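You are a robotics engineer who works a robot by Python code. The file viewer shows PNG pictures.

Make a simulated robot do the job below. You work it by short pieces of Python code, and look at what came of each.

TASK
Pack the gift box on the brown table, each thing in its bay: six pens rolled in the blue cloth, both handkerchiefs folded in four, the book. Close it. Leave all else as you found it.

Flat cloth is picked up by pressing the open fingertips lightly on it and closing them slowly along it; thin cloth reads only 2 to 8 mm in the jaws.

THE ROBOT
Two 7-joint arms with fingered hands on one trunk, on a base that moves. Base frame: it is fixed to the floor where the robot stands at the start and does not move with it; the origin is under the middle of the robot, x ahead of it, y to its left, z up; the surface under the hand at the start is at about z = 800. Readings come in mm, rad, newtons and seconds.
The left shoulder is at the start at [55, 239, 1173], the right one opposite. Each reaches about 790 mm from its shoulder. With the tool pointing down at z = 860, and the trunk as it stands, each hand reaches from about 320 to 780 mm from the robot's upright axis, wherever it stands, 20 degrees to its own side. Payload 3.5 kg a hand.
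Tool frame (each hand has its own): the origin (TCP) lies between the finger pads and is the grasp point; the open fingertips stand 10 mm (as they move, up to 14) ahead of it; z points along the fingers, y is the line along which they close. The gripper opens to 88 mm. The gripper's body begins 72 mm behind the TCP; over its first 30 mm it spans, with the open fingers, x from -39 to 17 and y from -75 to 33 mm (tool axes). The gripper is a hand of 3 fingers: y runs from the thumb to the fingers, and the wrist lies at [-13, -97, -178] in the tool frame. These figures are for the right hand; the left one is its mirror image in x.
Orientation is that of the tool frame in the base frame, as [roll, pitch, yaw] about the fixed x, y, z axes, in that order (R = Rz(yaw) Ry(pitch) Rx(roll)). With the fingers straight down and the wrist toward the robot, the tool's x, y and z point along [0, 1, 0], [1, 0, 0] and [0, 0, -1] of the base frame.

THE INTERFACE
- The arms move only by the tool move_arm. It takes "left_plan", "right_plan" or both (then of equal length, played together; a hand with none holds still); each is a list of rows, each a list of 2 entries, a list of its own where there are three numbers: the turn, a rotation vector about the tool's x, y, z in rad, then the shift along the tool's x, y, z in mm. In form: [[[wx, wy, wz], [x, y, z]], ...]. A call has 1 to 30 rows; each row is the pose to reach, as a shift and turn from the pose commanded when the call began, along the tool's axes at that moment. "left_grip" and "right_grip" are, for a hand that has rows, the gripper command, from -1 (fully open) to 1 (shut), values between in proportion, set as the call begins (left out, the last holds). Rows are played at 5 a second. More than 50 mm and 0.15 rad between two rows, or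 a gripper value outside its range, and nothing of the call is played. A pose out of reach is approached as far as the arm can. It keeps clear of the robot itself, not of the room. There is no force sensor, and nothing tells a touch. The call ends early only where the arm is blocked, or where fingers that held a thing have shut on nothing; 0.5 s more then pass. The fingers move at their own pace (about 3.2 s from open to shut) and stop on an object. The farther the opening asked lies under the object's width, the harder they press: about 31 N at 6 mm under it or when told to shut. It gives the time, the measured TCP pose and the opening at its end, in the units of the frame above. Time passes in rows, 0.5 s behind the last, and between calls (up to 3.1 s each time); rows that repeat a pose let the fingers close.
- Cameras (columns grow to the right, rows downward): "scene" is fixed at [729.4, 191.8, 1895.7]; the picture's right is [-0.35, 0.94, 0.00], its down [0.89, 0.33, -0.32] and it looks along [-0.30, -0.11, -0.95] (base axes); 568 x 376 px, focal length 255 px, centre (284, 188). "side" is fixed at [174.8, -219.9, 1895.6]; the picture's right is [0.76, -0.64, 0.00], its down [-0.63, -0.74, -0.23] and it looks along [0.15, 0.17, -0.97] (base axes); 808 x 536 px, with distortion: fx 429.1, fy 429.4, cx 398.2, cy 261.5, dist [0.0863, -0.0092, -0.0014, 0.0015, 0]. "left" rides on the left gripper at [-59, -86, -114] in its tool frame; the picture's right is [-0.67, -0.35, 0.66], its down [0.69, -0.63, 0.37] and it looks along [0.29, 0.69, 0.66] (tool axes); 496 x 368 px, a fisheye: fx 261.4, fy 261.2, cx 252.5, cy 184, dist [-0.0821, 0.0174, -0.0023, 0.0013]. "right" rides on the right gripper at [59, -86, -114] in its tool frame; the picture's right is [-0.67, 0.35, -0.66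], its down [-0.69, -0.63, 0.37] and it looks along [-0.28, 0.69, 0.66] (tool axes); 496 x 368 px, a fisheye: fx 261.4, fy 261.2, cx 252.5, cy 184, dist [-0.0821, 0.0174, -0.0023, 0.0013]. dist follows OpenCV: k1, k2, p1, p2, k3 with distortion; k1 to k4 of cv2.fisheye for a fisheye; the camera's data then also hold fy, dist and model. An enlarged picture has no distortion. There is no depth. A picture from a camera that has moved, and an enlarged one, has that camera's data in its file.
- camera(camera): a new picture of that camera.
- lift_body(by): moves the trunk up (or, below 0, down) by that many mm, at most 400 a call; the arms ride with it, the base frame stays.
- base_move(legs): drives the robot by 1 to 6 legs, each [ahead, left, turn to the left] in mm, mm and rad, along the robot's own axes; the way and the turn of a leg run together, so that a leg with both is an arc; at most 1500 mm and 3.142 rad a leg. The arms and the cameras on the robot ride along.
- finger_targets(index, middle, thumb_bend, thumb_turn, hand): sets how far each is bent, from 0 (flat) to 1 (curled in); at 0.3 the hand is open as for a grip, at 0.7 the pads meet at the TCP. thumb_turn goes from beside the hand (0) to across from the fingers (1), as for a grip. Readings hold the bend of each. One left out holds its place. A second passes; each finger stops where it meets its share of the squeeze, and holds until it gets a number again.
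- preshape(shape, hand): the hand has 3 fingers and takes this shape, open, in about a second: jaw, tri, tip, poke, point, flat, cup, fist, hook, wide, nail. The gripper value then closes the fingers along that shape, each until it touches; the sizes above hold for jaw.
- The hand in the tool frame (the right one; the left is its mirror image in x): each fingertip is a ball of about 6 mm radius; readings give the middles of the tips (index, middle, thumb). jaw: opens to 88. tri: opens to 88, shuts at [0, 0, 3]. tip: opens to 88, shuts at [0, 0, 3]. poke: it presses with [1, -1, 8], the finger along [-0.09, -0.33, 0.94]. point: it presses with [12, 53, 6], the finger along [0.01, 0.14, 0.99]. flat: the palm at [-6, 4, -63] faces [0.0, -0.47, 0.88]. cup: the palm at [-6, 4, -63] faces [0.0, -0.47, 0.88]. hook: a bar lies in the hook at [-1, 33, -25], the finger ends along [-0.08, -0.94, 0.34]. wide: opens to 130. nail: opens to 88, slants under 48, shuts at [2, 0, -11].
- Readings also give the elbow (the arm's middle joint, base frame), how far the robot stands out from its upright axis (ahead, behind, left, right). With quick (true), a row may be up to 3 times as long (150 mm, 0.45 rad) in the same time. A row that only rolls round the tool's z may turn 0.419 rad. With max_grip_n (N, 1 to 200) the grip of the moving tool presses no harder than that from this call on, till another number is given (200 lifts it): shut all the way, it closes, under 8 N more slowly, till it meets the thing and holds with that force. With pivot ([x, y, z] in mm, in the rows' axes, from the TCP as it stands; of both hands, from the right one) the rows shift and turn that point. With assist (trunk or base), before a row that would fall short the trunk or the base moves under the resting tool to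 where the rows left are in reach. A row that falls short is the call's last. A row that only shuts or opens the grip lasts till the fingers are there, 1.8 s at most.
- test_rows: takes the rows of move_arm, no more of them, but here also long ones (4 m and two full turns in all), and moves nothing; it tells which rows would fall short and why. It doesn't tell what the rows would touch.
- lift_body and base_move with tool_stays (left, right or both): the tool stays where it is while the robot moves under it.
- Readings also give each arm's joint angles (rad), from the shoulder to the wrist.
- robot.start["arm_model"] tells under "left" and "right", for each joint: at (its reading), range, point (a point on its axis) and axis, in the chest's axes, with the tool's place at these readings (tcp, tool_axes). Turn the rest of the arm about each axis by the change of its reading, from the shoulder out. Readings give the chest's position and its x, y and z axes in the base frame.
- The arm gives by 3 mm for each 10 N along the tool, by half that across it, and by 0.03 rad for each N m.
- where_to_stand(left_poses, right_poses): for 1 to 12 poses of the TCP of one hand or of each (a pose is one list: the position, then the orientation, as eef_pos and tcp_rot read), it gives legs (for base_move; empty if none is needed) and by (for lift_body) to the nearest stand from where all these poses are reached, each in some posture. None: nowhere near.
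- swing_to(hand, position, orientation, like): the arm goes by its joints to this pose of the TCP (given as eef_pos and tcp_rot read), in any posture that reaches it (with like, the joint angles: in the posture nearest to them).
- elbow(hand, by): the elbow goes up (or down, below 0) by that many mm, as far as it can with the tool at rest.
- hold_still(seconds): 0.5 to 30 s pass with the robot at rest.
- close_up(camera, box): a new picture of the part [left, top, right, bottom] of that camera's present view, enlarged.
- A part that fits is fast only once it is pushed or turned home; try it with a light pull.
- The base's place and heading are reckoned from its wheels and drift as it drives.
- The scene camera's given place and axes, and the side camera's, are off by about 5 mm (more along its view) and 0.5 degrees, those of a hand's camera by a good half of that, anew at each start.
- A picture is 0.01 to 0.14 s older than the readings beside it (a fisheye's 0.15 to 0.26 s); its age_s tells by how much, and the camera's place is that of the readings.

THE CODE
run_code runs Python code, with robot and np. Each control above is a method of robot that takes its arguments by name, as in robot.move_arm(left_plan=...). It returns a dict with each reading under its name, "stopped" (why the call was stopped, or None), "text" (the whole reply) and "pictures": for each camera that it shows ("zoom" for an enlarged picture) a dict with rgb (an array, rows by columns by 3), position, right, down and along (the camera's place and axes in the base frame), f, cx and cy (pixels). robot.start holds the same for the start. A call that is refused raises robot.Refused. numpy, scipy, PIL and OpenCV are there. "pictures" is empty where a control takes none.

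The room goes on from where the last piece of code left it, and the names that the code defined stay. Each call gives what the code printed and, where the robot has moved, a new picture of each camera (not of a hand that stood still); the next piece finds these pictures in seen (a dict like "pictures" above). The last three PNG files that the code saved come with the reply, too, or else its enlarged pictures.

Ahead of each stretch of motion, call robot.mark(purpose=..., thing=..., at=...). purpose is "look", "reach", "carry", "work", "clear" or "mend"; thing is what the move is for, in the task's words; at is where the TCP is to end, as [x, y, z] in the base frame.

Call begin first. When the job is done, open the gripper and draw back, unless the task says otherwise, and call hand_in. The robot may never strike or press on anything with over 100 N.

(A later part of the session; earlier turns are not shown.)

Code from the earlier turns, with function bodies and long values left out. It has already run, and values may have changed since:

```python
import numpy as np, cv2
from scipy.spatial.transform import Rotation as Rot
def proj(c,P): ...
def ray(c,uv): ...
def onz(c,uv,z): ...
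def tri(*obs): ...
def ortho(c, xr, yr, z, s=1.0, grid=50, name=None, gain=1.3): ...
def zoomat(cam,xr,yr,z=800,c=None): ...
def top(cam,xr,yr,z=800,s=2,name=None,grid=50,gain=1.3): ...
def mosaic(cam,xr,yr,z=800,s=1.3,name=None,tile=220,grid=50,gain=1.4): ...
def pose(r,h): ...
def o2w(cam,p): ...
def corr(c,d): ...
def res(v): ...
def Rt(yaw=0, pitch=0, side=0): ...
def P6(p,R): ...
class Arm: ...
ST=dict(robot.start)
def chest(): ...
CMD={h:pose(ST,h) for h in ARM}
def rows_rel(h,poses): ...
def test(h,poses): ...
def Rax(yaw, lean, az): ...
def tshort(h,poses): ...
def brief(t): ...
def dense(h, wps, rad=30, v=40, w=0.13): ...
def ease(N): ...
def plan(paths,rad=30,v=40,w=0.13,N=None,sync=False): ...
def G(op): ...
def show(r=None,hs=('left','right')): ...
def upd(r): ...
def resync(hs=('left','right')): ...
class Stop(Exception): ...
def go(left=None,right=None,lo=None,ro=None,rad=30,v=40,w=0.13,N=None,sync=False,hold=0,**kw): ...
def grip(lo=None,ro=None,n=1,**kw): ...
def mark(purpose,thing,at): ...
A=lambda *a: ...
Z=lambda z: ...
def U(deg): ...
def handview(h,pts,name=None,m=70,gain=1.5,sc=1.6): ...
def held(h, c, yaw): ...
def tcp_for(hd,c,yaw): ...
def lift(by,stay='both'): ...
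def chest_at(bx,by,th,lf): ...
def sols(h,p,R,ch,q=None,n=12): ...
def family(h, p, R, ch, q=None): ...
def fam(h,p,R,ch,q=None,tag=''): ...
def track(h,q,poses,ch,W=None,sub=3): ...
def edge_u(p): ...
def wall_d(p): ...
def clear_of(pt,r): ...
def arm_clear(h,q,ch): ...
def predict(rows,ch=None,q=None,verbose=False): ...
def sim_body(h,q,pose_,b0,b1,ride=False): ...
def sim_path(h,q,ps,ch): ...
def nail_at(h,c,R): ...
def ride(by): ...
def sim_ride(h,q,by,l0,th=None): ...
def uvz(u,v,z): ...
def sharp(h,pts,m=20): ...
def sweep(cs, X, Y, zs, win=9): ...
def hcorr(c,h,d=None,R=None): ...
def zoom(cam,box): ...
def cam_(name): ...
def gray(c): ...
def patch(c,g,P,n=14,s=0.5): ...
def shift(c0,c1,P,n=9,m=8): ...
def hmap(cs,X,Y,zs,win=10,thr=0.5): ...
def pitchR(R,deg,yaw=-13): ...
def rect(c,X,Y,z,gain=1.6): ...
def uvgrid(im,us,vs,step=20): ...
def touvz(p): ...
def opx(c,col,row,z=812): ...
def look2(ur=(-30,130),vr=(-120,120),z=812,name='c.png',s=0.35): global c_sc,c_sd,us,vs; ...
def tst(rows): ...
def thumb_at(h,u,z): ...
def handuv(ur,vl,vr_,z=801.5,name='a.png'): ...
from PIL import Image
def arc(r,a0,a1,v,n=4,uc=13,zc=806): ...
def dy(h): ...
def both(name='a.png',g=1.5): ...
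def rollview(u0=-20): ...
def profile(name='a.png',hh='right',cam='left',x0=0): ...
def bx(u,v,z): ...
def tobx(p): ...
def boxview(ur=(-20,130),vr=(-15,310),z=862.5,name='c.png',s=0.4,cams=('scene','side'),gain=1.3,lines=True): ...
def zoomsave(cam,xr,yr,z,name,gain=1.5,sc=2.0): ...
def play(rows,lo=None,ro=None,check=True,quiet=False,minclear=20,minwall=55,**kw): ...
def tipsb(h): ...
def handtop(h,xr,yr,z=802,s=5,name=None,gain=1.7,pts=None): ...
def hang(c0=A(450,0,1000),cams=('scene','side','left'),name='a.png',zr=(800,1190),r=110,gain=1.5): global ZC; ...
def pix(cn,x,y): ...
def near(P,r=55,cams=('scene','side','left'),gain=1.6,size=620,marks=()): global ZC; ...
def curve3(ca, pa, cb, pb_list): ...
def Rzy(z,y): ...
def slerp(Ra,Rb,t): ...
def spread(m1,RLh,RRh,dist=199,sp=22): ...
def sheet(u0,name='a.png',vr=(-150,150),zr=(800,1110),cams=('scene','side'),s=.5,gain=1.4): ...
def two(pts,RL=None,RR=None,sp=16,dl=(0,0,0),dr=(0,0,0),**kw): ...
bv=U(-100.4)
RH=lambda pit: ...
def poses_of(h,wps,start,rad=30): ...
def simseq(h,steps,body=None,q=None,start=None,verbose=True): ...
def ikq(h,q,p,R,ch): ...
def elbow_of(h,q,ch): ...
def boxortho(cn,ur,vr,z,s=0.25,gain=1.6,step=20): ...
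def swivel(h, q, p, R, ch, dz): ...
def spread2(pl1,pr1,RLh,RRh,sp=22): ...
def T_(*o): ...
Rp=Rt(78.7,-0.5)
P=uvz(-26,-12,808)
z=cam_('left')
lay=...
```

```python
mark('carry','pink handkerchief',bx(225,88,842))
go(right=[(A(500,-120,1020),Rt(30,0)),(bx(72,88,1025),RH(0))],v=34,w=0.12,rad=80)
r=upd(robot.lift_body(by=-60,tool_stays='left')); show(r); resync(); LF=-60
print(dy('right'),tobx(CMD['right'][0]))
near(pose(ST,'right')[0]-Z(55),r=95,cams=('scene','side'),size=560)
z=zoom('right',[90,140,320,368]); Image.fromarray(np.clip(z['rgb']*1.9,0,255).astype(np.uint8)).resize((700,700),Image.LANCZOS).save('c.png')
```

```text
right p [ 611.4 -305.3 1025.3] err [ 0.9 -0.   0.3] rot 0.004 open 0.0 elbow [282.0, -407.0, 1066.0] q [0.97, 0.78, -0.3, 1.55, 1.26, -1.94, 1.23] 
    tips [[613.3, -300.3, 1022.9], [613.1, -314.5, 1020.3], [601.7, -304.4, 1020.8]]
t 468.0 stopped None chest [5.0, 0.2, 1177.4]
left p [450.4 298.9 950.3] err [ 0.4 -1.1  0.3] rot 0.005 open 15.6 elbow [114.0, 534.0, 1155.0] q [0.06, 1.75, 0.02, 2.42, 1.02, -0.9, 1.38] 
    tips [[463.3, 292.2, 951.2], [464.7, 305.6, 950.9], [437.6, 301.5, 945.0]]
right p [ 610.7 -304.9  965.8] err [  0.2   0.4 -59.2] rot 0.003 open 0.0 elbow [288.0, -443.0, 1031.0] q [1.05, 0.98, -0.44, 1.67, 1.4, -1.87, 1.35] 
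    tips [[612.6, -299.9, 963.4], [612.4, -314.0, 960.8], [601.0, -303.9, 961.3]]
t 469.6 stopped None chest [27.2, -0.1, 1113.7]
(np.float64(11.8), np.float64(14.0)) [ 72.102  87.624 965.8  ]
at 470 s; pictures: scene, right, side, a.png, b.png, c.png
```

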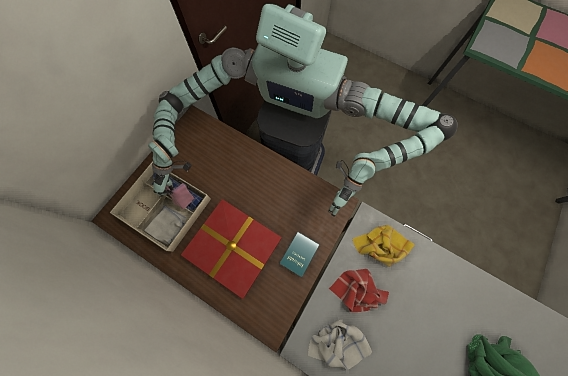

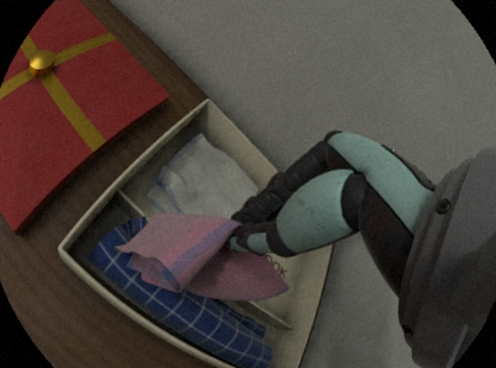

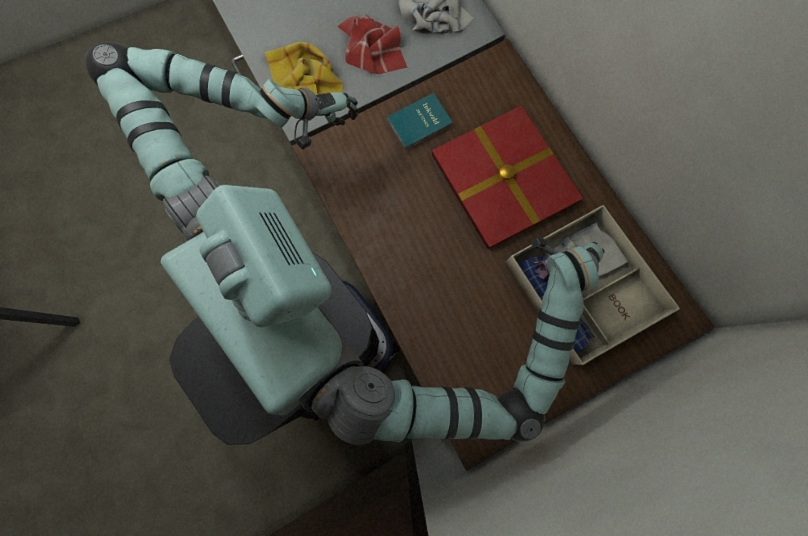

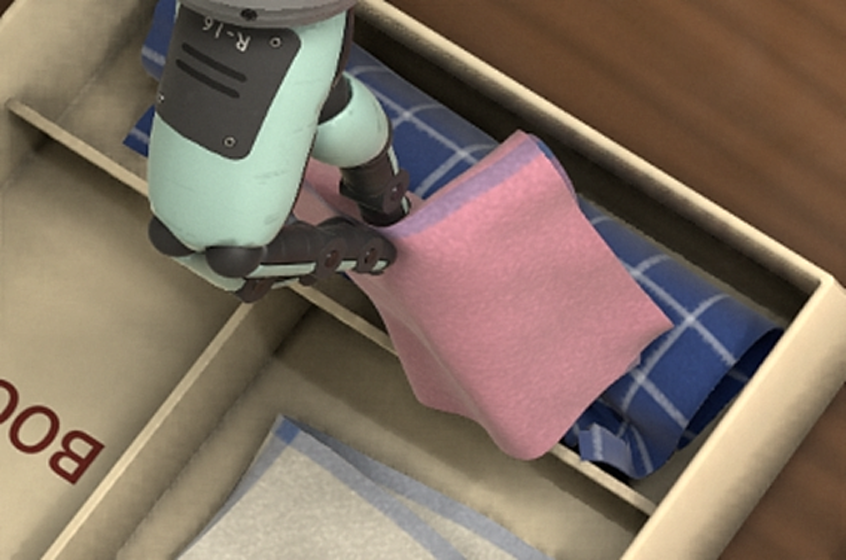

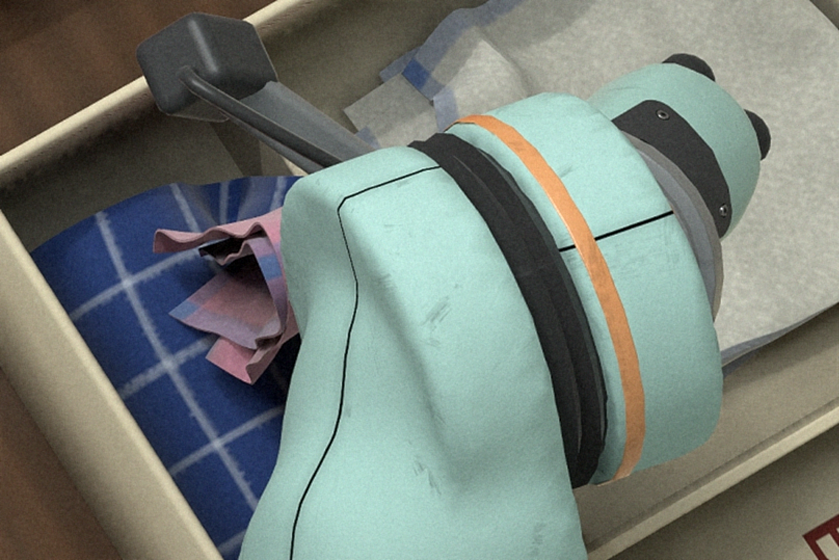

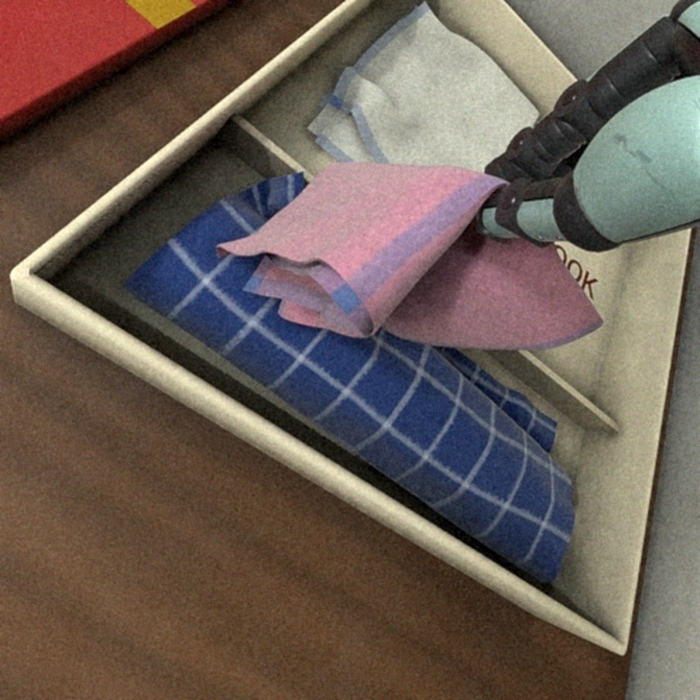

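```python
zr=z; zr['s']=700/z['rgb'].shape[0]; ZC['right']=zr
def B_(*o):
    p,e=tri(*o); return tobx(p).round(0),e
print('outer bottom corner L',B_(pix('scene',672,325),pix('side',155,232),pix('right',218,247)))
print('top wing L',B_(pix('scene',528,132),pix('right',358,295)))
print('bend L',B_(pix('scene',520,458),pix('right',322,165)))
print('blue corner',B_(pix('side',170,315),pix('right',243,290)))
for zz in (930,945,960): print('right wing top',zz,tobx(onz(*pix('right',602,322),zz)).round(0))
print('apex',tobx(onz(*pix('scene',415,400),850)).round(0))
print(wall_d(A(288,-443,1031))-52)
```

```text
outer bottom corner L (array([ 40.,  38., 856.]), [0.4, 0.4, 0.5])
top wing L (array([ 20.,  61., 968.]), [1.4, 1.4])
bend L (array([ 98.,  51., 849.]), [5.5, 5.5])
blue corner (array([ 39.,  59., 830.]), [0.6, 0.6])
right wing top 930 [ 80. 165. 930.]
right wing top 945 [ 70. 151. 945.]
right wing top 960 [ 60. 137. 960.]
apex [104.  98. 850.]
85.65199999999999
at 470 s; pictures: none, as the robot has not moved
```

```python
go(right=[(bx(98,87,956),Rt(-15,0),14),(bx(122,87,930),Rt(-17,1),14)],rad=15)
near(bx(120,87,860),r=95,cams=('scene',),size=560)
z=zoom('right',[70,130,320,368]); Image.fromarray(np.clip(z['rgb']*1.9,0,255).astype(np.uint8)).resize((800,800),Image.LANCZOS).save('c.png')
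z['s']=800/z['rgb'].shape[0]; ZC['right']=z
```

```text
right p [ 659.7 -313.5  929.4] err [-0.2 -0.2 -0.6] rot 0.008 open 0.0 elbow [310.0, -413.0, 1020.0] q [1.1, 0.87, -0.5, 1.43, 1.19, -1.74, 1.31] 
    tips [[662.2, -308.7, 927.0], [660.4, -322.8, 924.5], [650.3, -311.5, 924.7]]
t 471.8 stopped None chest [27.3, -0.1, 1113.9]
at 472 s; pictures: scene, right, side, a.png, c.png
```

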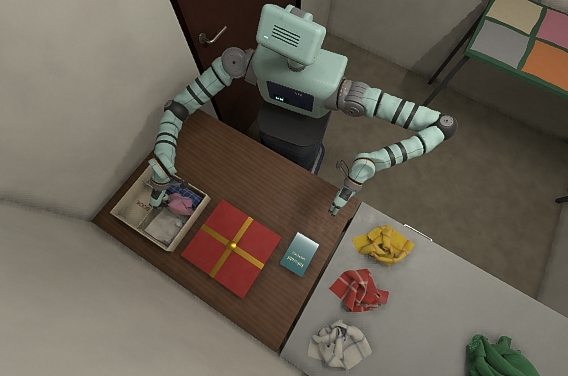

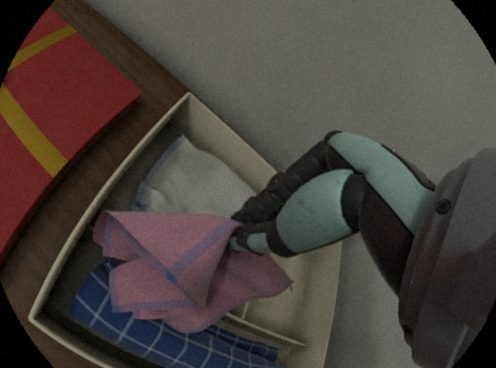

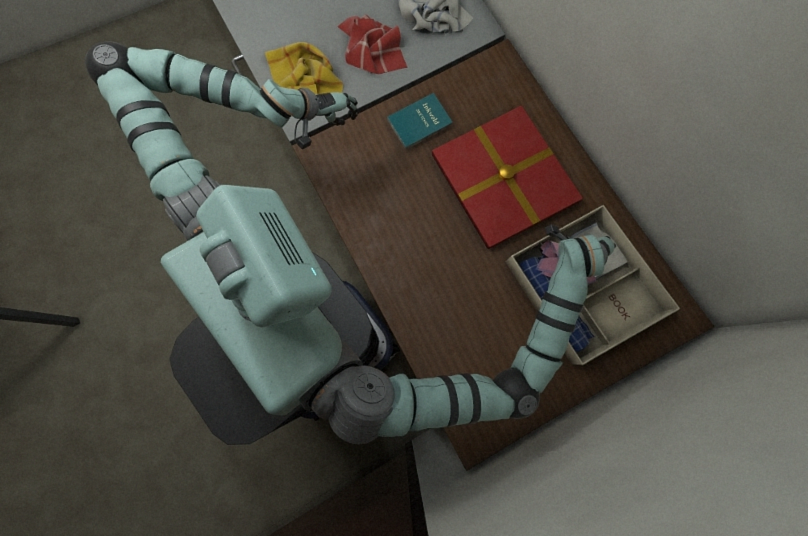

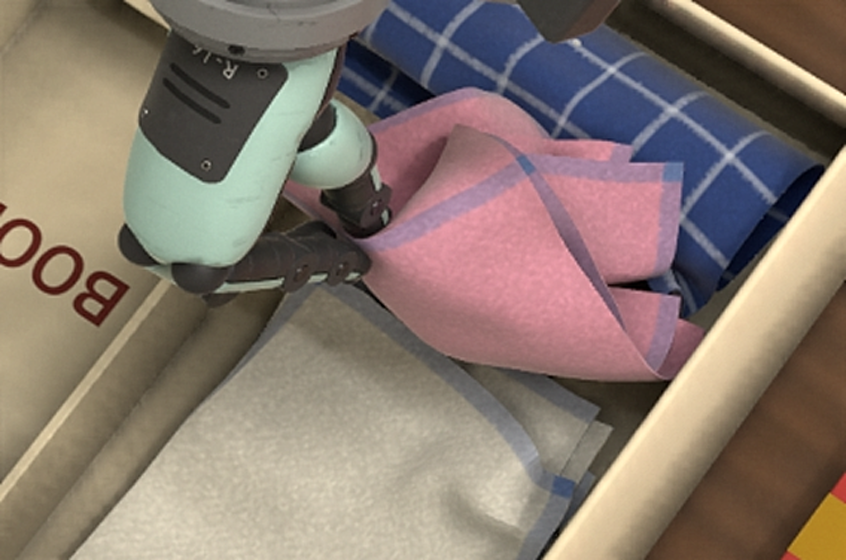

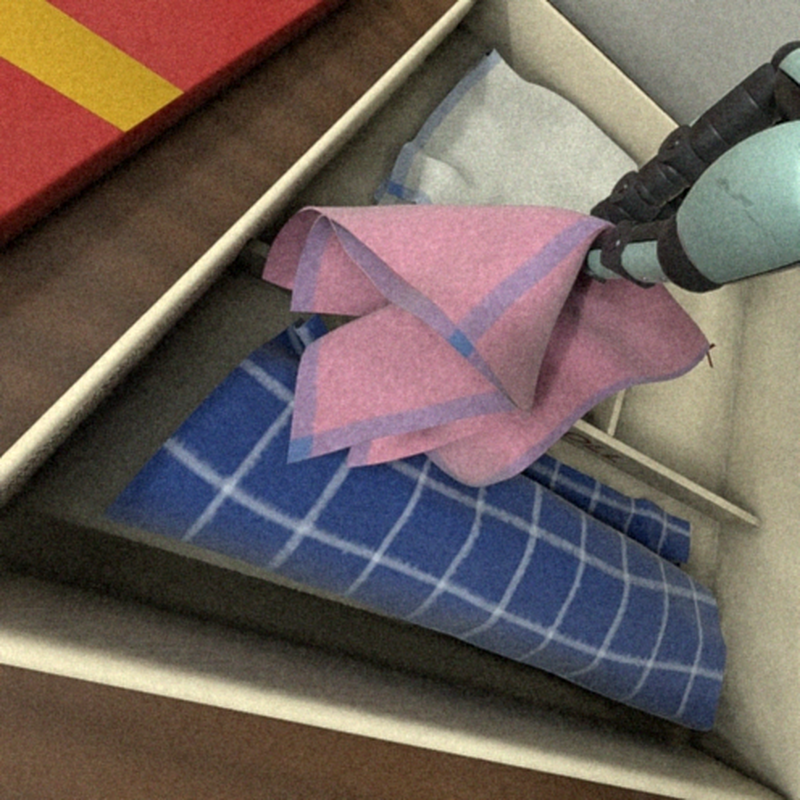

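```python
go(right=[(bx(165,88,908),Rt(-14,4),14)],rad=15)
def lookbay(c=bx(140,87,850)):
    near(c,r=95,cams=('scene',),size=560)
    z=zoom('right',[60,120,320,368]); Image.fromarray(np.clip(z['rgb']*1.9,0,255).astype(np.uint8)).resize((800,800),Image.LANCZOS).save('c.png')
    z['s']=800/z['rgb'].shape[0]; ZC['right']=z
lookbay()
```

```text
right p [ 702.  -322.8  907. ] err [-0.  -0.8 -1. ] rot 0.005 open 0.0 elbow [324.0, -393.0, 1018.0] q [1.14, 0.8, -0.53, 1.21, 1.06, -1.48, 1.09] 
    tips [[704.4, -318.0, 904.7], [703.4, -332.1, 902.3], [692.7, -321.3, 901.9]]
t 473.1 stopped None chest [27.4, -0.1, 1113.9]
at 473 s; pictures: scene, right, side, a.png, c.png
```

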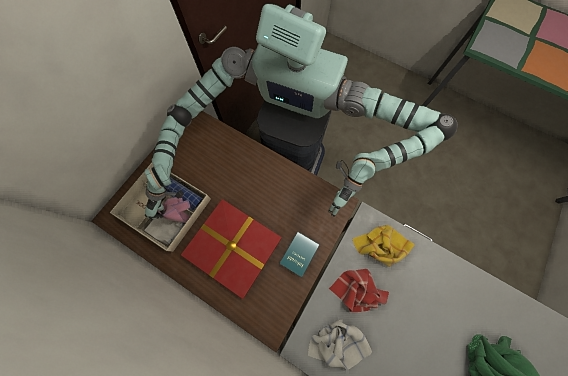

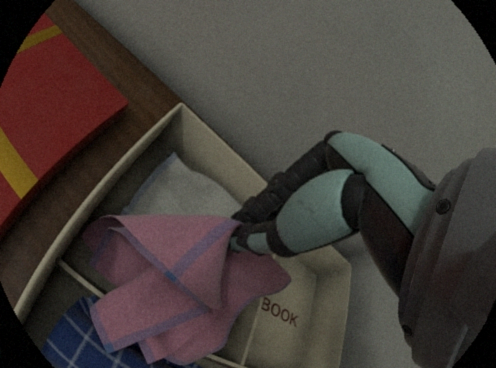

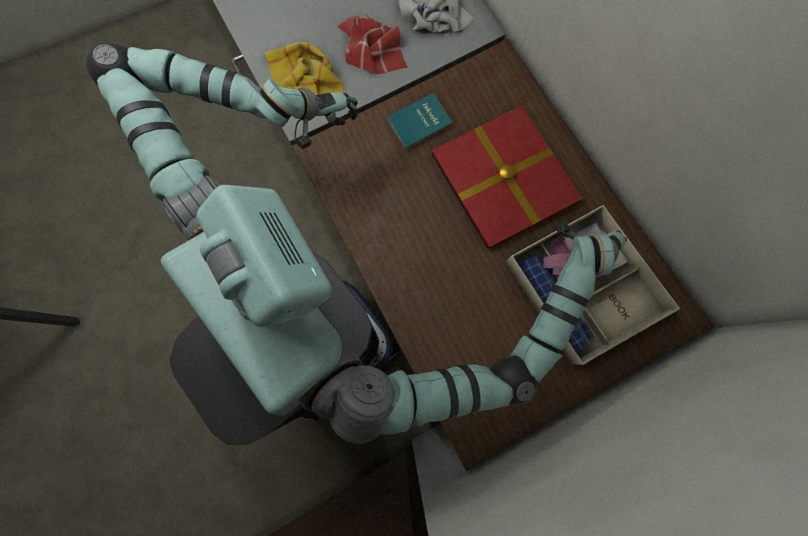

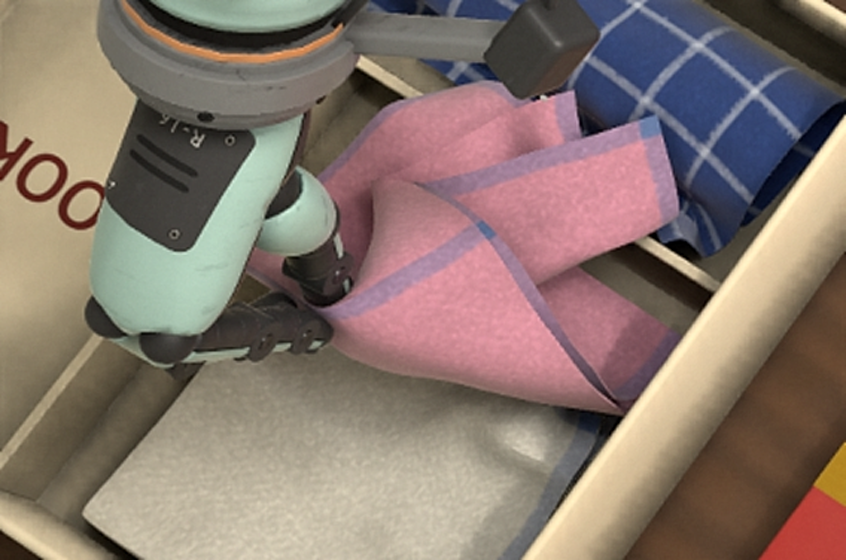

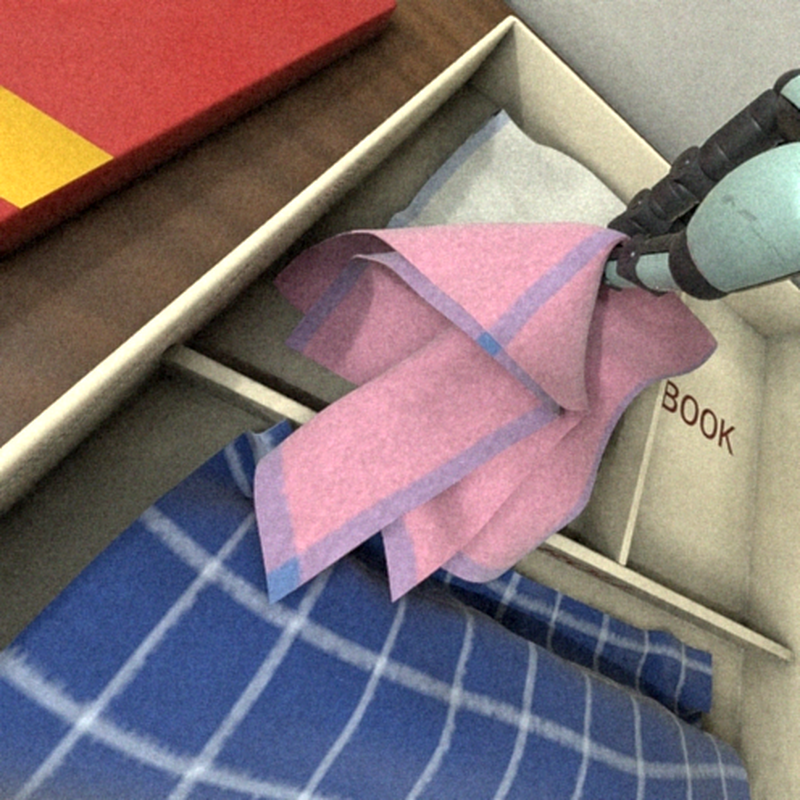

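```python
mark('mend','pink handkerchief',bx(-50,88,985))
path=[(bx(112,86,975),Rt(-14,0),20),(bx(70,87,1010),Rt(-16,0),22),(bx(-20,88,1010),Rt(-20,0),24),(bx(-50,88,985),Rt(-22,0),18)]
rows=plan({'right':path},30,40,0.13); predict(rows,verbose=True)
play(rows)
print(dy('right'))
lookbay(bx(-50,87,930))
```

```text
right table/wall clearance [168.  34.] end elbow [ 247. -488. 1074.] q [ 1.02  1.24 -0.51  2.19  1.73 -2.21  2.09] max err 0.4
Traceback (most recent call last):
  File "code192", line 4, in <module>
    play(rows)
    ~~~~^^^^^^
  File "code115", line 9, in play
    if c[0]<minclear or c[1]<minwall: raise Stop(f'{h} arm clearance {c}')
                                      ^^^^^^^^^^^^^^^^^^^^^^^^^^^^^^^^^^^^
Stop: right arm clearance [167.961  33.703]
at 473 s; pictures: none, as the robot has not moved
```

```python
lay2=[(bx(-32,88,953),Rt(-20,0)),(bx(0,88,932),Rt(-17,0)),(bx(35,88,909),Rt(-14,3)),(bx(70,88,896),Rt(-11,6)),(bx(110,88,889),RH(8)),(bx(160,88,881),RH(9)),(bx(205,88,861),RH(10)),(bx(226,88,843),RH(10))]
ch=chest()
for dz in (-30,-45,-60):
    q=swivel('right',ST['right_joint angles'],*CMD['right'],ch,dz); print(dz,elbow_of('right',q,ch).round(0),arm_clear('right',q,ch))
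    simseq('right',[('path',[p[:2] for p in path]),('path',lay2)],q=q)
```

```text
-30 [ 326. -364.  988.] (np.float64(134.69602960804616), np.float64(170.48803357438004))
right path clear [131.  64.] err 0.3 q [ 0.89  1.   -0.25  2.2   1.87 -2.63  2.23] elbow [ 264. -460. 1006.] p [ 491. -283.  985.]
right path clear [68. 68.] err 0.3 q [ 1.17  0.56 -0.31  0.76  0.71 -1.04  0.64] elbow [ 348. -333.  994.] p [ 762. -333.  843.]
-45 [ 328. -343.  973.] (np.float64(119.56031886594849), np.float64(191.83698510584605))
right path clear [94. 75.] err 0.1 q [ 0.87  0.94 -0.2   2.2   1.93 -2.76  2.28] elbow [ 267. -450.  991.] p [ 491. -283.  985.]
right path clear [47. 81.] err 0.1 q [ 1.16  0.53 -0.25  0.76  0.67 -1.05  0.62] elbow [ 348. -329.  991.] p [ 762. -333.  843.]
-60 [ 332. -307.  958.] (np.float64(105.08724462191572), np.float64(227.67809507587685))
right path clear [ 67. 228.] err 0.2 q [ 1.06 -0.24  0.57  2.21  0.56 -2.82  0.9 ] elbow [ 298. -139.  920.] p [ 491. -283.  985.]
right path clear [ 21. 231.] err 0.2 q [ 1.15  0.39  0.12  0.76  0.44 -1.1   0.45] elbow [ 350. -300.  977.] p [ 762. -333.  843.]
at 473 s; pictures: none, as the robot has not moved
```

```python
print([j['range'] for j in robot.start['arm_model']['right']['joints']] if 'joints' in robot.start['arm_model']['right'] else robot.start['arm_model']['right'])
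path=[(bx(112,86,975),Rt(-14,2),20),(bx(70,87,1010),Rt(-16,4),22),(bx(-12,88,1010),Rt(-18,5),24),(bx(-42,88,985),Rt(-20,5),18)]
for dz in (-25,-32,-40):
    q=swivel('right',ST['right_joint angles'],*CMD['right'],ch,dz); print(dz,elbow_of('right',q,ch).round(0),arm_clear('right',q,ch))
    simseq('right',[('path',[p[:2] for p in path]),('path',lay2)],q=q)
```

```text
{'at': [0.52657, 0.55048, -0.13387, 2.25601, 1.36624, -2.4185, 1.49051], 'range': [[-1.15192, 2.96706], [-0.40143, 2.56563], [-2.56563, 2.56563], [0.03491, 2.51327], [-2.86234, 2.86234], [-2.86234, 2.86234], [-3.00197, 3.00197]], 'point': [[38.7, -172.7, -1.6], [48.7, -239.3, 1.0], [92.8, -283.1, -64.6], [220.8, -377.7, -205.8], [281.2, -337.1, -143.3], [352.6, -238.0, 7.9], [390.4, -237.9, -32.0]], 'axis': [[-0.0004, -0.9553, 0.2957], [-0.8639, -0.1486, -0.4812], [0.4878, -0.4845, -0.7262], [-0.0088, -0.8345, 0.5509], [0.3672, 0.5097, 0.778], [0.9707, -0.0692, 0.23], [0.6874, 0.0012, -0.7262]], 'slides': [False, False, False, False, False, False, False], 'tcp': [468.8, -225.0, -157.9], 'tool_axes': [[-0.0005, 1.0, 0.0011], [0.9937, 0.0004, 0.1119], [0.1119, 0.0011, -0.9937]]}
-25 [ 326. -369.  992.] (np.float64(139.03450544078817), np.float64(165.58503648033692))
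right path clear [135.  69.] err 0.3 q [ 0.84  0.95 -0.21  2.23  1.68 -2.56  2.08] elbow [ 259. -455.  989.] p [ 498. -285.  985.]
right path clear [78. 71.] err 0.4 q [ 1.17  0.57 -0.35  0.76  0.74 -1.03  0.66] elbow [ 348. -336.  996.] p [ 762. -333.  843.]
-32 [ 327. -362.  986.] (np.float64(132.57136767363488), np.float64(172.97794968918924))
right path clear [114.  86.] err 0.3 q [ 0.82  0.86 -0.15  2.23  1.72 -2.7   2.11] elbow [ 263. -438.  968.] p [ 498. -285.  985.]
right path clear [62. 89.] err 0.4 q [ 1.16  0.55 -0.29  0.76  0.7  -1.05  0.64] elbow [ 348. -332.  993.] p [ 762. -333.  843.]
-40 [ 327. -351.  978.] (np.float64(124.74380415224425), np.float64(183.49322740779022))
right path clear [88. 99.] err 0.1 q [ 0.81  0.8  -0.11  2.23  1.77 -2.81  2.15] elbow [ 266. -425.  954.] p [ 498. -285.  985.]
right path clear [ 47. 103.] err 0.2 q [ 1.16  0.54 -0.25  0.76  0.68 -1.05  0.62] elbow [ 348. -329.  991.] p [ 762. -333.  843.]
at 473 s; pictures: none, as the robot has not moved
```

```python
mark('mend','pink handkerchief',bx(-42,88,985))
r=upd(robot.elbow(hand='right',by=-28)); show(r)
rows=plan({'right':path},30,40,0.13); predict(rows,verbose=True)
play(rows)
print(dy('right'))
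lookbay(bx(-42,87,930))
```

```text
left p [450.8 299.4 949.5] err [ 0.4  0.5 -0.8] rot 0.0 open 15.6 elbow [114.0, 535.0, 1154.0] q [0.06, 1.75, 0.01, 2.41, 1.01, -0.9, 1.38] 
    tips [[463.7, 292.7, 950.4], [465.1, 306.1, 950.1], [438.0, 302.0, 944.2]]
right p [ 701.9 -322.9  907.2] err [-0.1 -0.9 -0.8] rot 0.003 open 0.0 elbow [324.0, -369.0, 989.0] q [1.08, 0.66, -0.28, 1.2, 0.92, -1.58, 0.99] 
    tips [[704.3, -318.0, 904.9], [703.3, -332.2, 902.4], [692.6, -321.4, 902.0]]
t 474.0 stopped None chest [27.4, 0.1, 1114.2]
right table/wall clearance [127.  77.] end elbow [ 257. -446.  980.] q [ 0.82  0.91 -0.19  2.21  1.66 -2.58  2.06] max err 0.5
right p [ 498.4 -285.   983.8] err [-0.  -0.3 -1.2] rot 0.004 open 0.0 elbow [252.0, -462.0, 1001.0] q [0.84, 1.0, -0.27, 2.22, 1.63, -2.45, 2.04] 
    tips [[501.4, -280.4, 981.5], [498.9, -294.5, 979.1], [489.4, -282.6, 978.4]]
t 477.3 stopped None chest [26.9, -0.2, 1113.9]
(np.float64(11.8), np.float64(14.0))
at 478 s; pictures: scene, right, side, a.png, c.png
```

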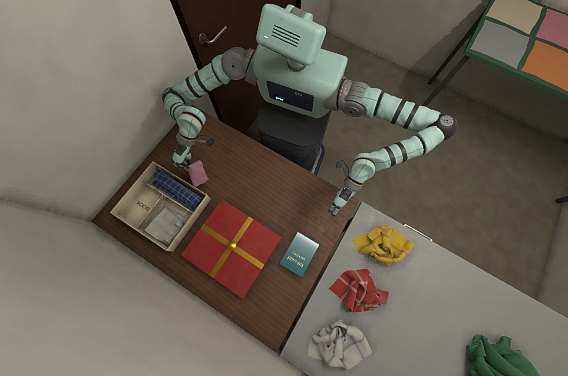

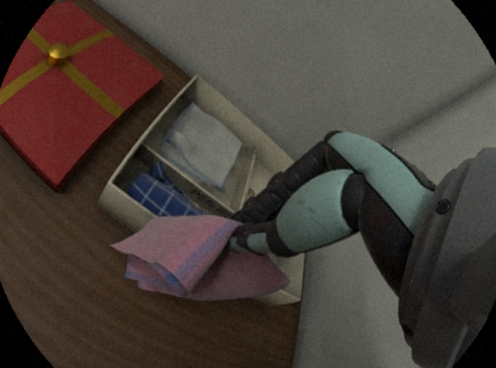

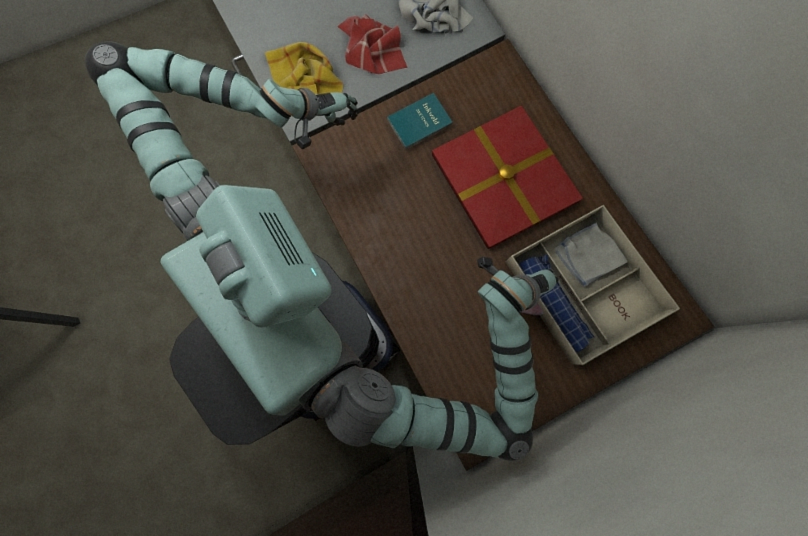

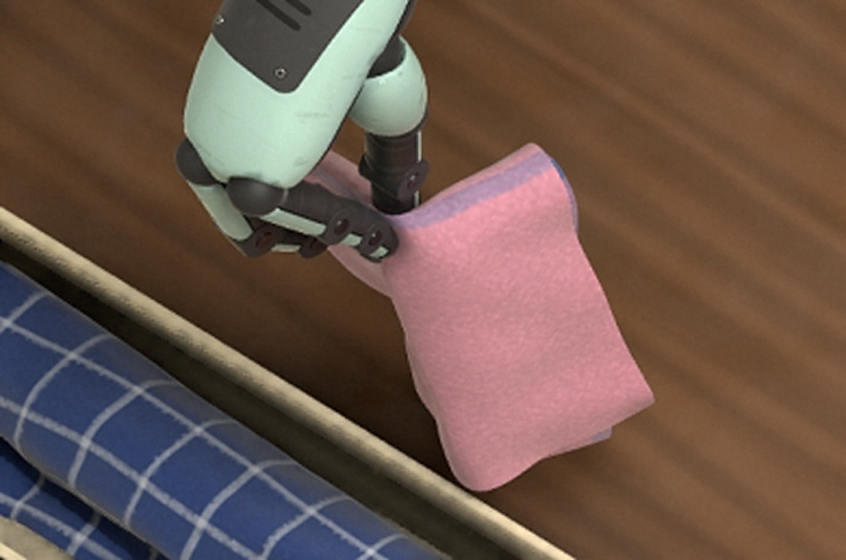

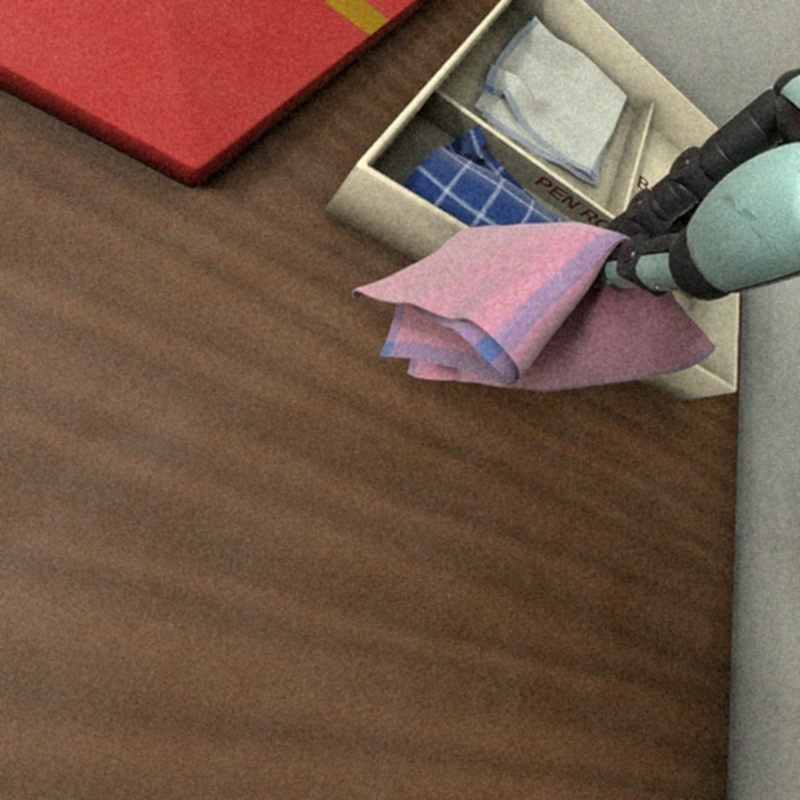

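```python
mark('carry','pink handkerchief',bx(226,88,843))
p1=[(bx(-32,88,955),Rt(-28,5),14),(bx(0,88,932),Rt(-33,5),12),(bx(32,88,910),Rt(-33,6),12)]
rows=plan({'right':p1},15,40,0.13); predict(rows,verbose=True)
play(rows)
print(dy('right'))
lookbay(bx(10,87,880))
```

```text
right table/wall clearance [117.  62.] end elbow [ 271. -426.  970.] q [ 0.87  0.85 -0.44  1.89  1.17 -2.22  1.96] max err 0.2
right p [ 571.3 -298.4  909.1] err [ 0.1 -0.4 -0.9] rot 0.006 open 0.0 elbow [270.0, -426.0, 970.0] q [0.86, 0.85, -0.44, 1.89, 1.17, -2.22, 1.96] 
    tips [[575.2, -294.6, 906.8], [569.7, -307.8, 904.5], [563.1, -294.1, 903.6]]
t 481.0 stopped None chest [26.9, -0.1, 1114.6]
(np.float64(11.8), np.float64(14.0))
at 481 s; pictures: scene, right, side, a.png, c.png
```

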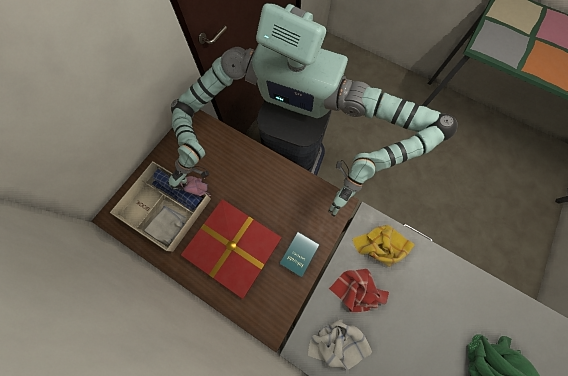

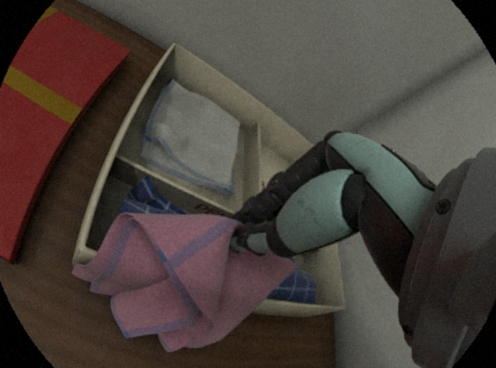

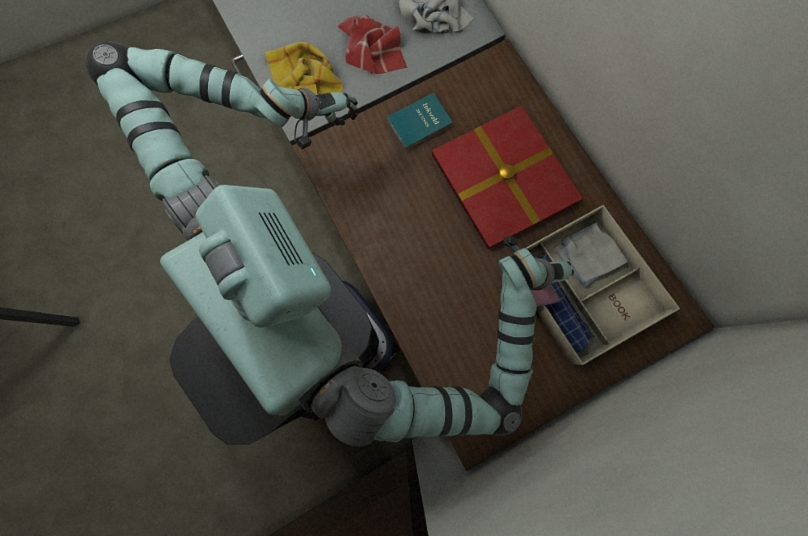

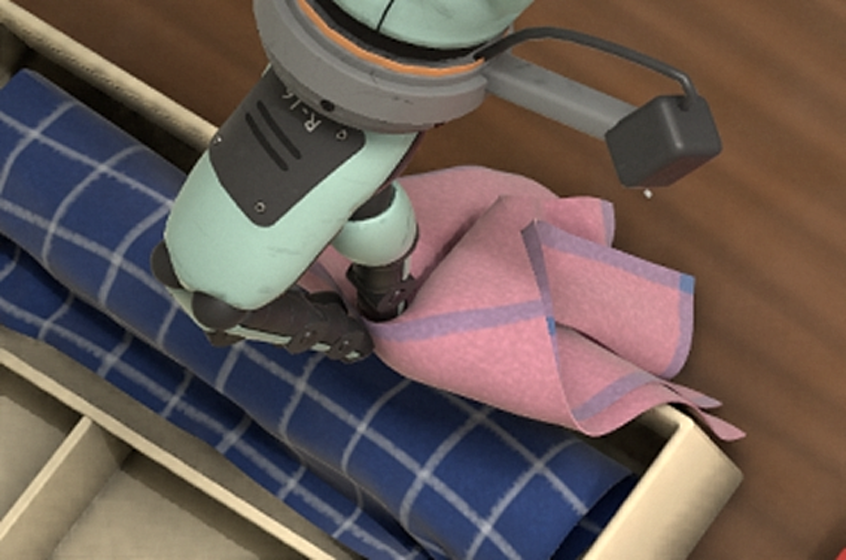

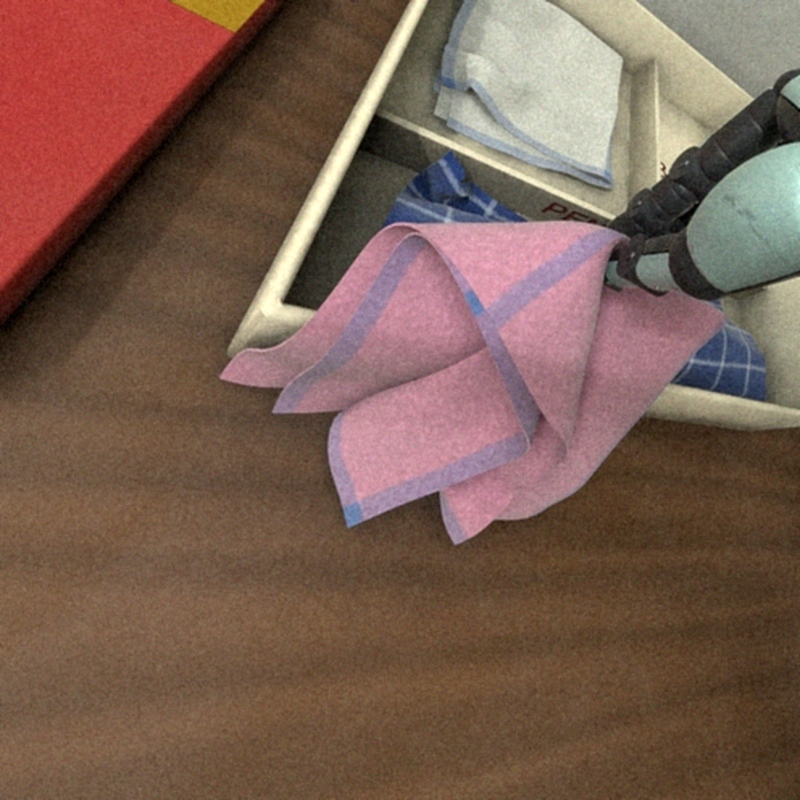

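```python
mark('mend','pink handkerchief',bx(12,90,935))
p1=[(bx(12,90,935),Rt(-72,3),12)]
rows=plan({'right':p1},15,40,0.12); predict(rows,verbose=True); print(tst(rows))
play(rows)
print(dy('right'))
lookbay(bx(0,87,890))
```

```text
right table/wall clearance [111. 104.] end elbow [ 325. -403. 1199.] q [ 1.86  1.08 -1.74  1.74  1.94 -2.05  2.96] max err 0.2
OK
right p [ 551.1 -296.8  934.6] err [-0.1 -0.4 -0.4] rot 0.008 open 0.0 elbow [325.0, -411.0, 1178.0] q [1.75, 1.09, -1.6, 1.74, 1.95, -2.17, 3.01] 
    tips [[556.5, -296.3, 932.2], [543.9, -302.8, 929.8], [547.5, -288.0, 929.6]]
t 483.3 stopped None chest [26.8, -0.0, 1114.9]
(np.float64(11.8), np.float64(14.0))
at 483 s; pictures: scene, right, side, a.png, c.png
```

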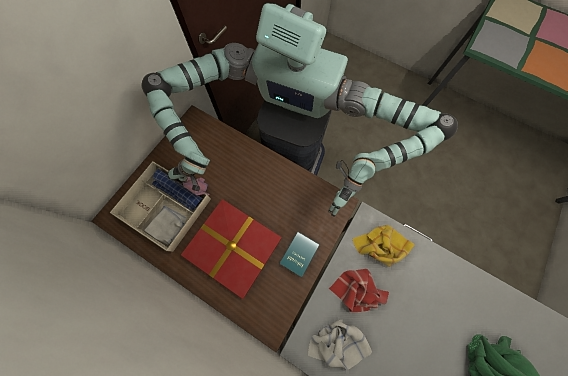

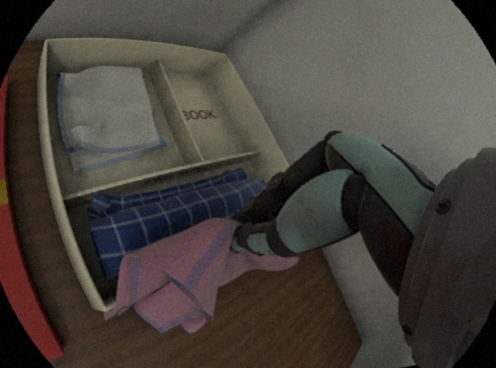

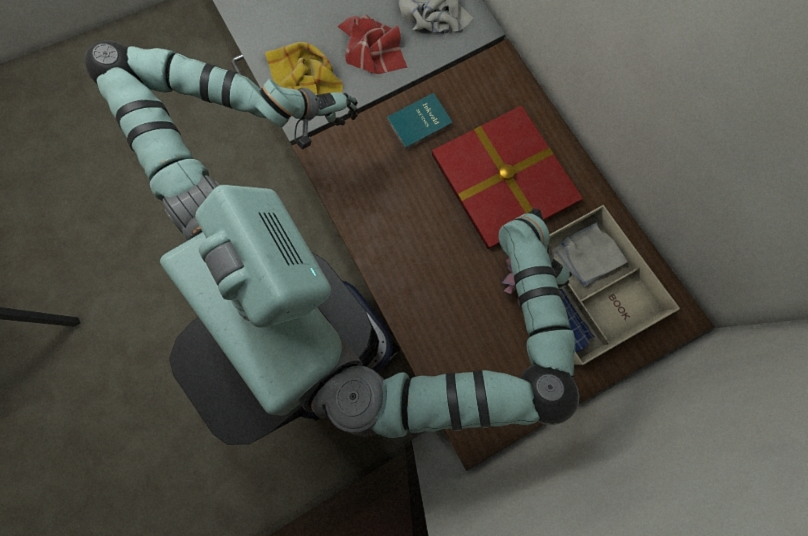

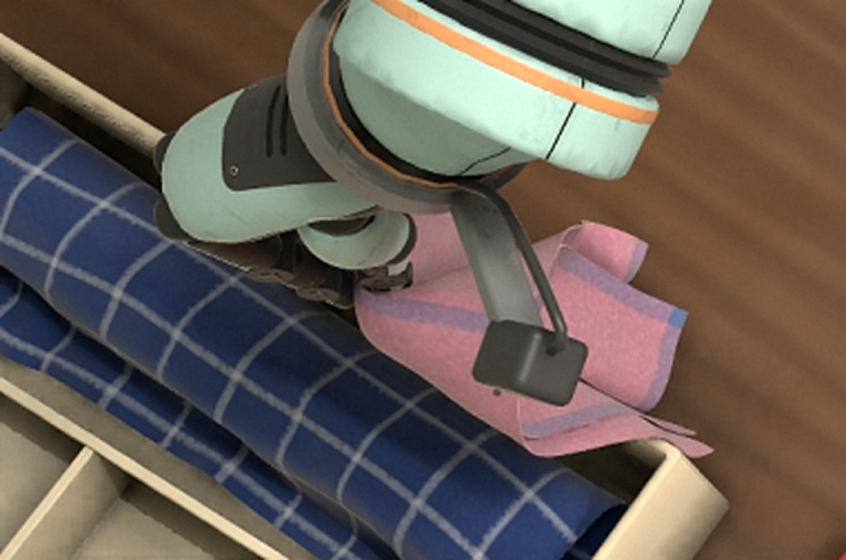

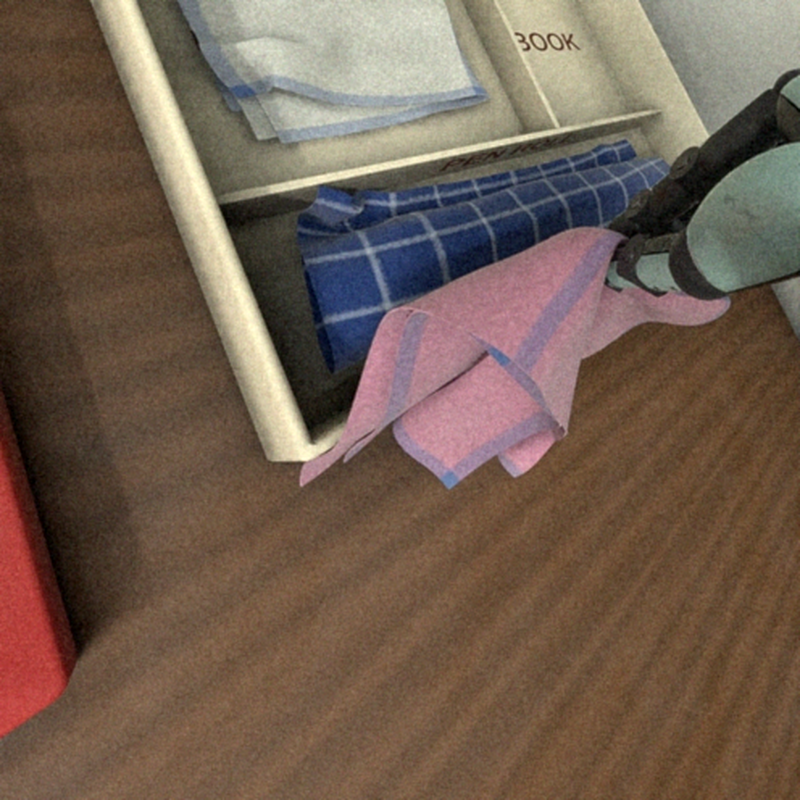

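```python
def Rtilt(yaw,t): return Rot.from_rotvec(-np.radians(t)*A(-bv[0],-bv[1],0)).as_matrix()@Rt(yaw,0)
for dl,t,uc in ((-60,0,175),(-100,0,175),(-130,0,175),(-60,6,170),(-90,5,172)):
    print('lift',dl,'tilt',t)
    up=[(bx(-10,80,1010),Rt(-45,0)),(bx(40,0,1060),Rt(10,0))]
    pre=[(bx(uc,-65,985),Rtilt(55,t))]
    lay3=[(bx(uc,-40,952),Rtilt(55,t)),(bx(uc,0,930),Rtilt(55,t)),(bx(uc,40,908),Rtilt(55,t)),(bx(uc,85,890),Rtilt(58,t)),(bx(uc,118,868),Rtilt(60,t)),(bx(uc,130,840),Rtilt(60,t))]
    simseq('right',[('path',up),('ride',(0,0,0,dl)),('path',pre),('path',lay3)])
```

```text
lift -60 tilt 0
right path clear [258.  76.] err 0.2 q [ 1.76  1.24 -1.22  1.72  1.8  -1.43  1.16] elbow [ 299. -442. 1195.] p [ 595. -213. 1060.]
right ride clear [238.  81.] err 0.0 q [ 1.83  1.32 -1.19  1.82  1.83 -1.48  1.23] elbow [ 311. -452. 1129.] p [ 595. -213. 1000.]
right path clear [218.  83.] err 0.4 q [ 1.94  0.54 -0.94  0.2   2.23 -1.65 -0.4 ] elbow [ 412. -248. 1110.] p [ 739. -173.  985.]
right path clear [165. 147.] err 4.1 q [ 1.6   0.79 -0.88  0.2   2.38 -1.67 -0.88] elbow [ 395. -348. 1033.] p [ 704. -365.  840.]
lift -100 tilt 0
right path clear [258.  76.] err 0.2 q [ 1.76  1.24 -1.22  1.72  1.8  -1.43  1.16] elbow [ 299. -442. 1195.] p [ 595. -213. 1060.]
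right ride clear [192.  77.] err 0.0 q [ 1.89  1.37 -1.16  1.88  1.85 -1.52  1.27] elbow [ 320. -458. 1084.] p [ 595. -213.  960.]
right path clear [179.  79.] err 0.4 q [ 2.    0.68 -0.94  0.45  2.26 -1.72 -0.2 ] elbow [ 421. -283. 1075.] p [ 739. -173.  985.]
right path clear [139. 145.] err 0.3 q [ 1.59  0.97 -0.81  0.56  2.37 -1.72 -0.64] elbow [ 387. -396.  992.] p [ 704. -365.  840.]
lift -130 tilt 0
right path clear [258.  76.] err 0.2 q [ 1.76  1.24 -1.22  1.72  1.8  -1.43  1.16] elbow [ 299. -442. 1195.] p [ 595. -213. 1060.]
right ride clear [157.  74.] err 0.1 q [ 1.93  1.4  -1.15  1.92  1.88 -1.55  1.3 ] elbow [ 326. -462. 1050.] p [ 595. -213.  930.]
right path clear [149.  76.] err 0.4 q [ 2.1   0.71 -0.94  0.47  2.28 -1.79 -0.13] elbow [ 428. -285. 1057.] p [ 739. -173.  985.]
right path clear [113. 134.] err 0.3 q [ 1.64  1.06 -0.8   0.69  2.4  -1.76 -0.52] elbow [ 387. -413.  968.] p [ 704. -365.  840.]
lift -60 tilt 6
right path clear [258.  76.] err 0.2 q [ 1.76  1.24 -1.22  1.72  1.8  -1.43  1.16] elbow [ 299. -442. 1195.] p [ 595. -213. 1060.]
right ride clear [238.  81.] err 0.0 q [ 1.83  1.32 -1.19  1.82  1.83 -1.48  1.23] elbow [ 311. -452. 1129.] p [ 595. -213. 1000.]
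right path clear [215.  83.] err 0.4 q [ 1.79  0.76 -0.95  0.75  2.13 -1.47 -0.23] elbow [ 402. -324. 1085.] p [ 735. -172.  985.]
right path clear [156. 132.] err 0.3 q [ 1.41  0.97 -0.79  0.67  2.28 -1.48 -0.79] elbow [ 360. -409. 1009.] p [ 699. -364.  840.]
lift -90 tilt 5
right path clear [258.  76.] err 0.2 q [ 1.76  1.24 -1.22  1.72  1.8  -1.43  1.16] elbow [ 299. -442. 1195.] p [ 595. -213. 1060.]
right ride clear [204.  78.] err 0.0 q [ 1.88  1.36 -1.17  1.86  1.85 -1.51  1.26] elbow [ 318. -457. 1096.] p [ 595. -213.  970.]
right path clear [188.  79.] err 0.4 q [ 1.89  0.79 -0.94  0.74  2.17 -1.56 -0.16] elbow [ 412. -322. 1068.] p [ 737. -173.  985.]
right path clear [136. 121.] err 0.3 q [ 1.47  1.04 -0.79  0.77  2.31 -1.55 -0.67] elbow [ 364. -421.  989.] p [ 701. -365.  840.]
at 483 s; pictures: none, as the robot has not moved
```

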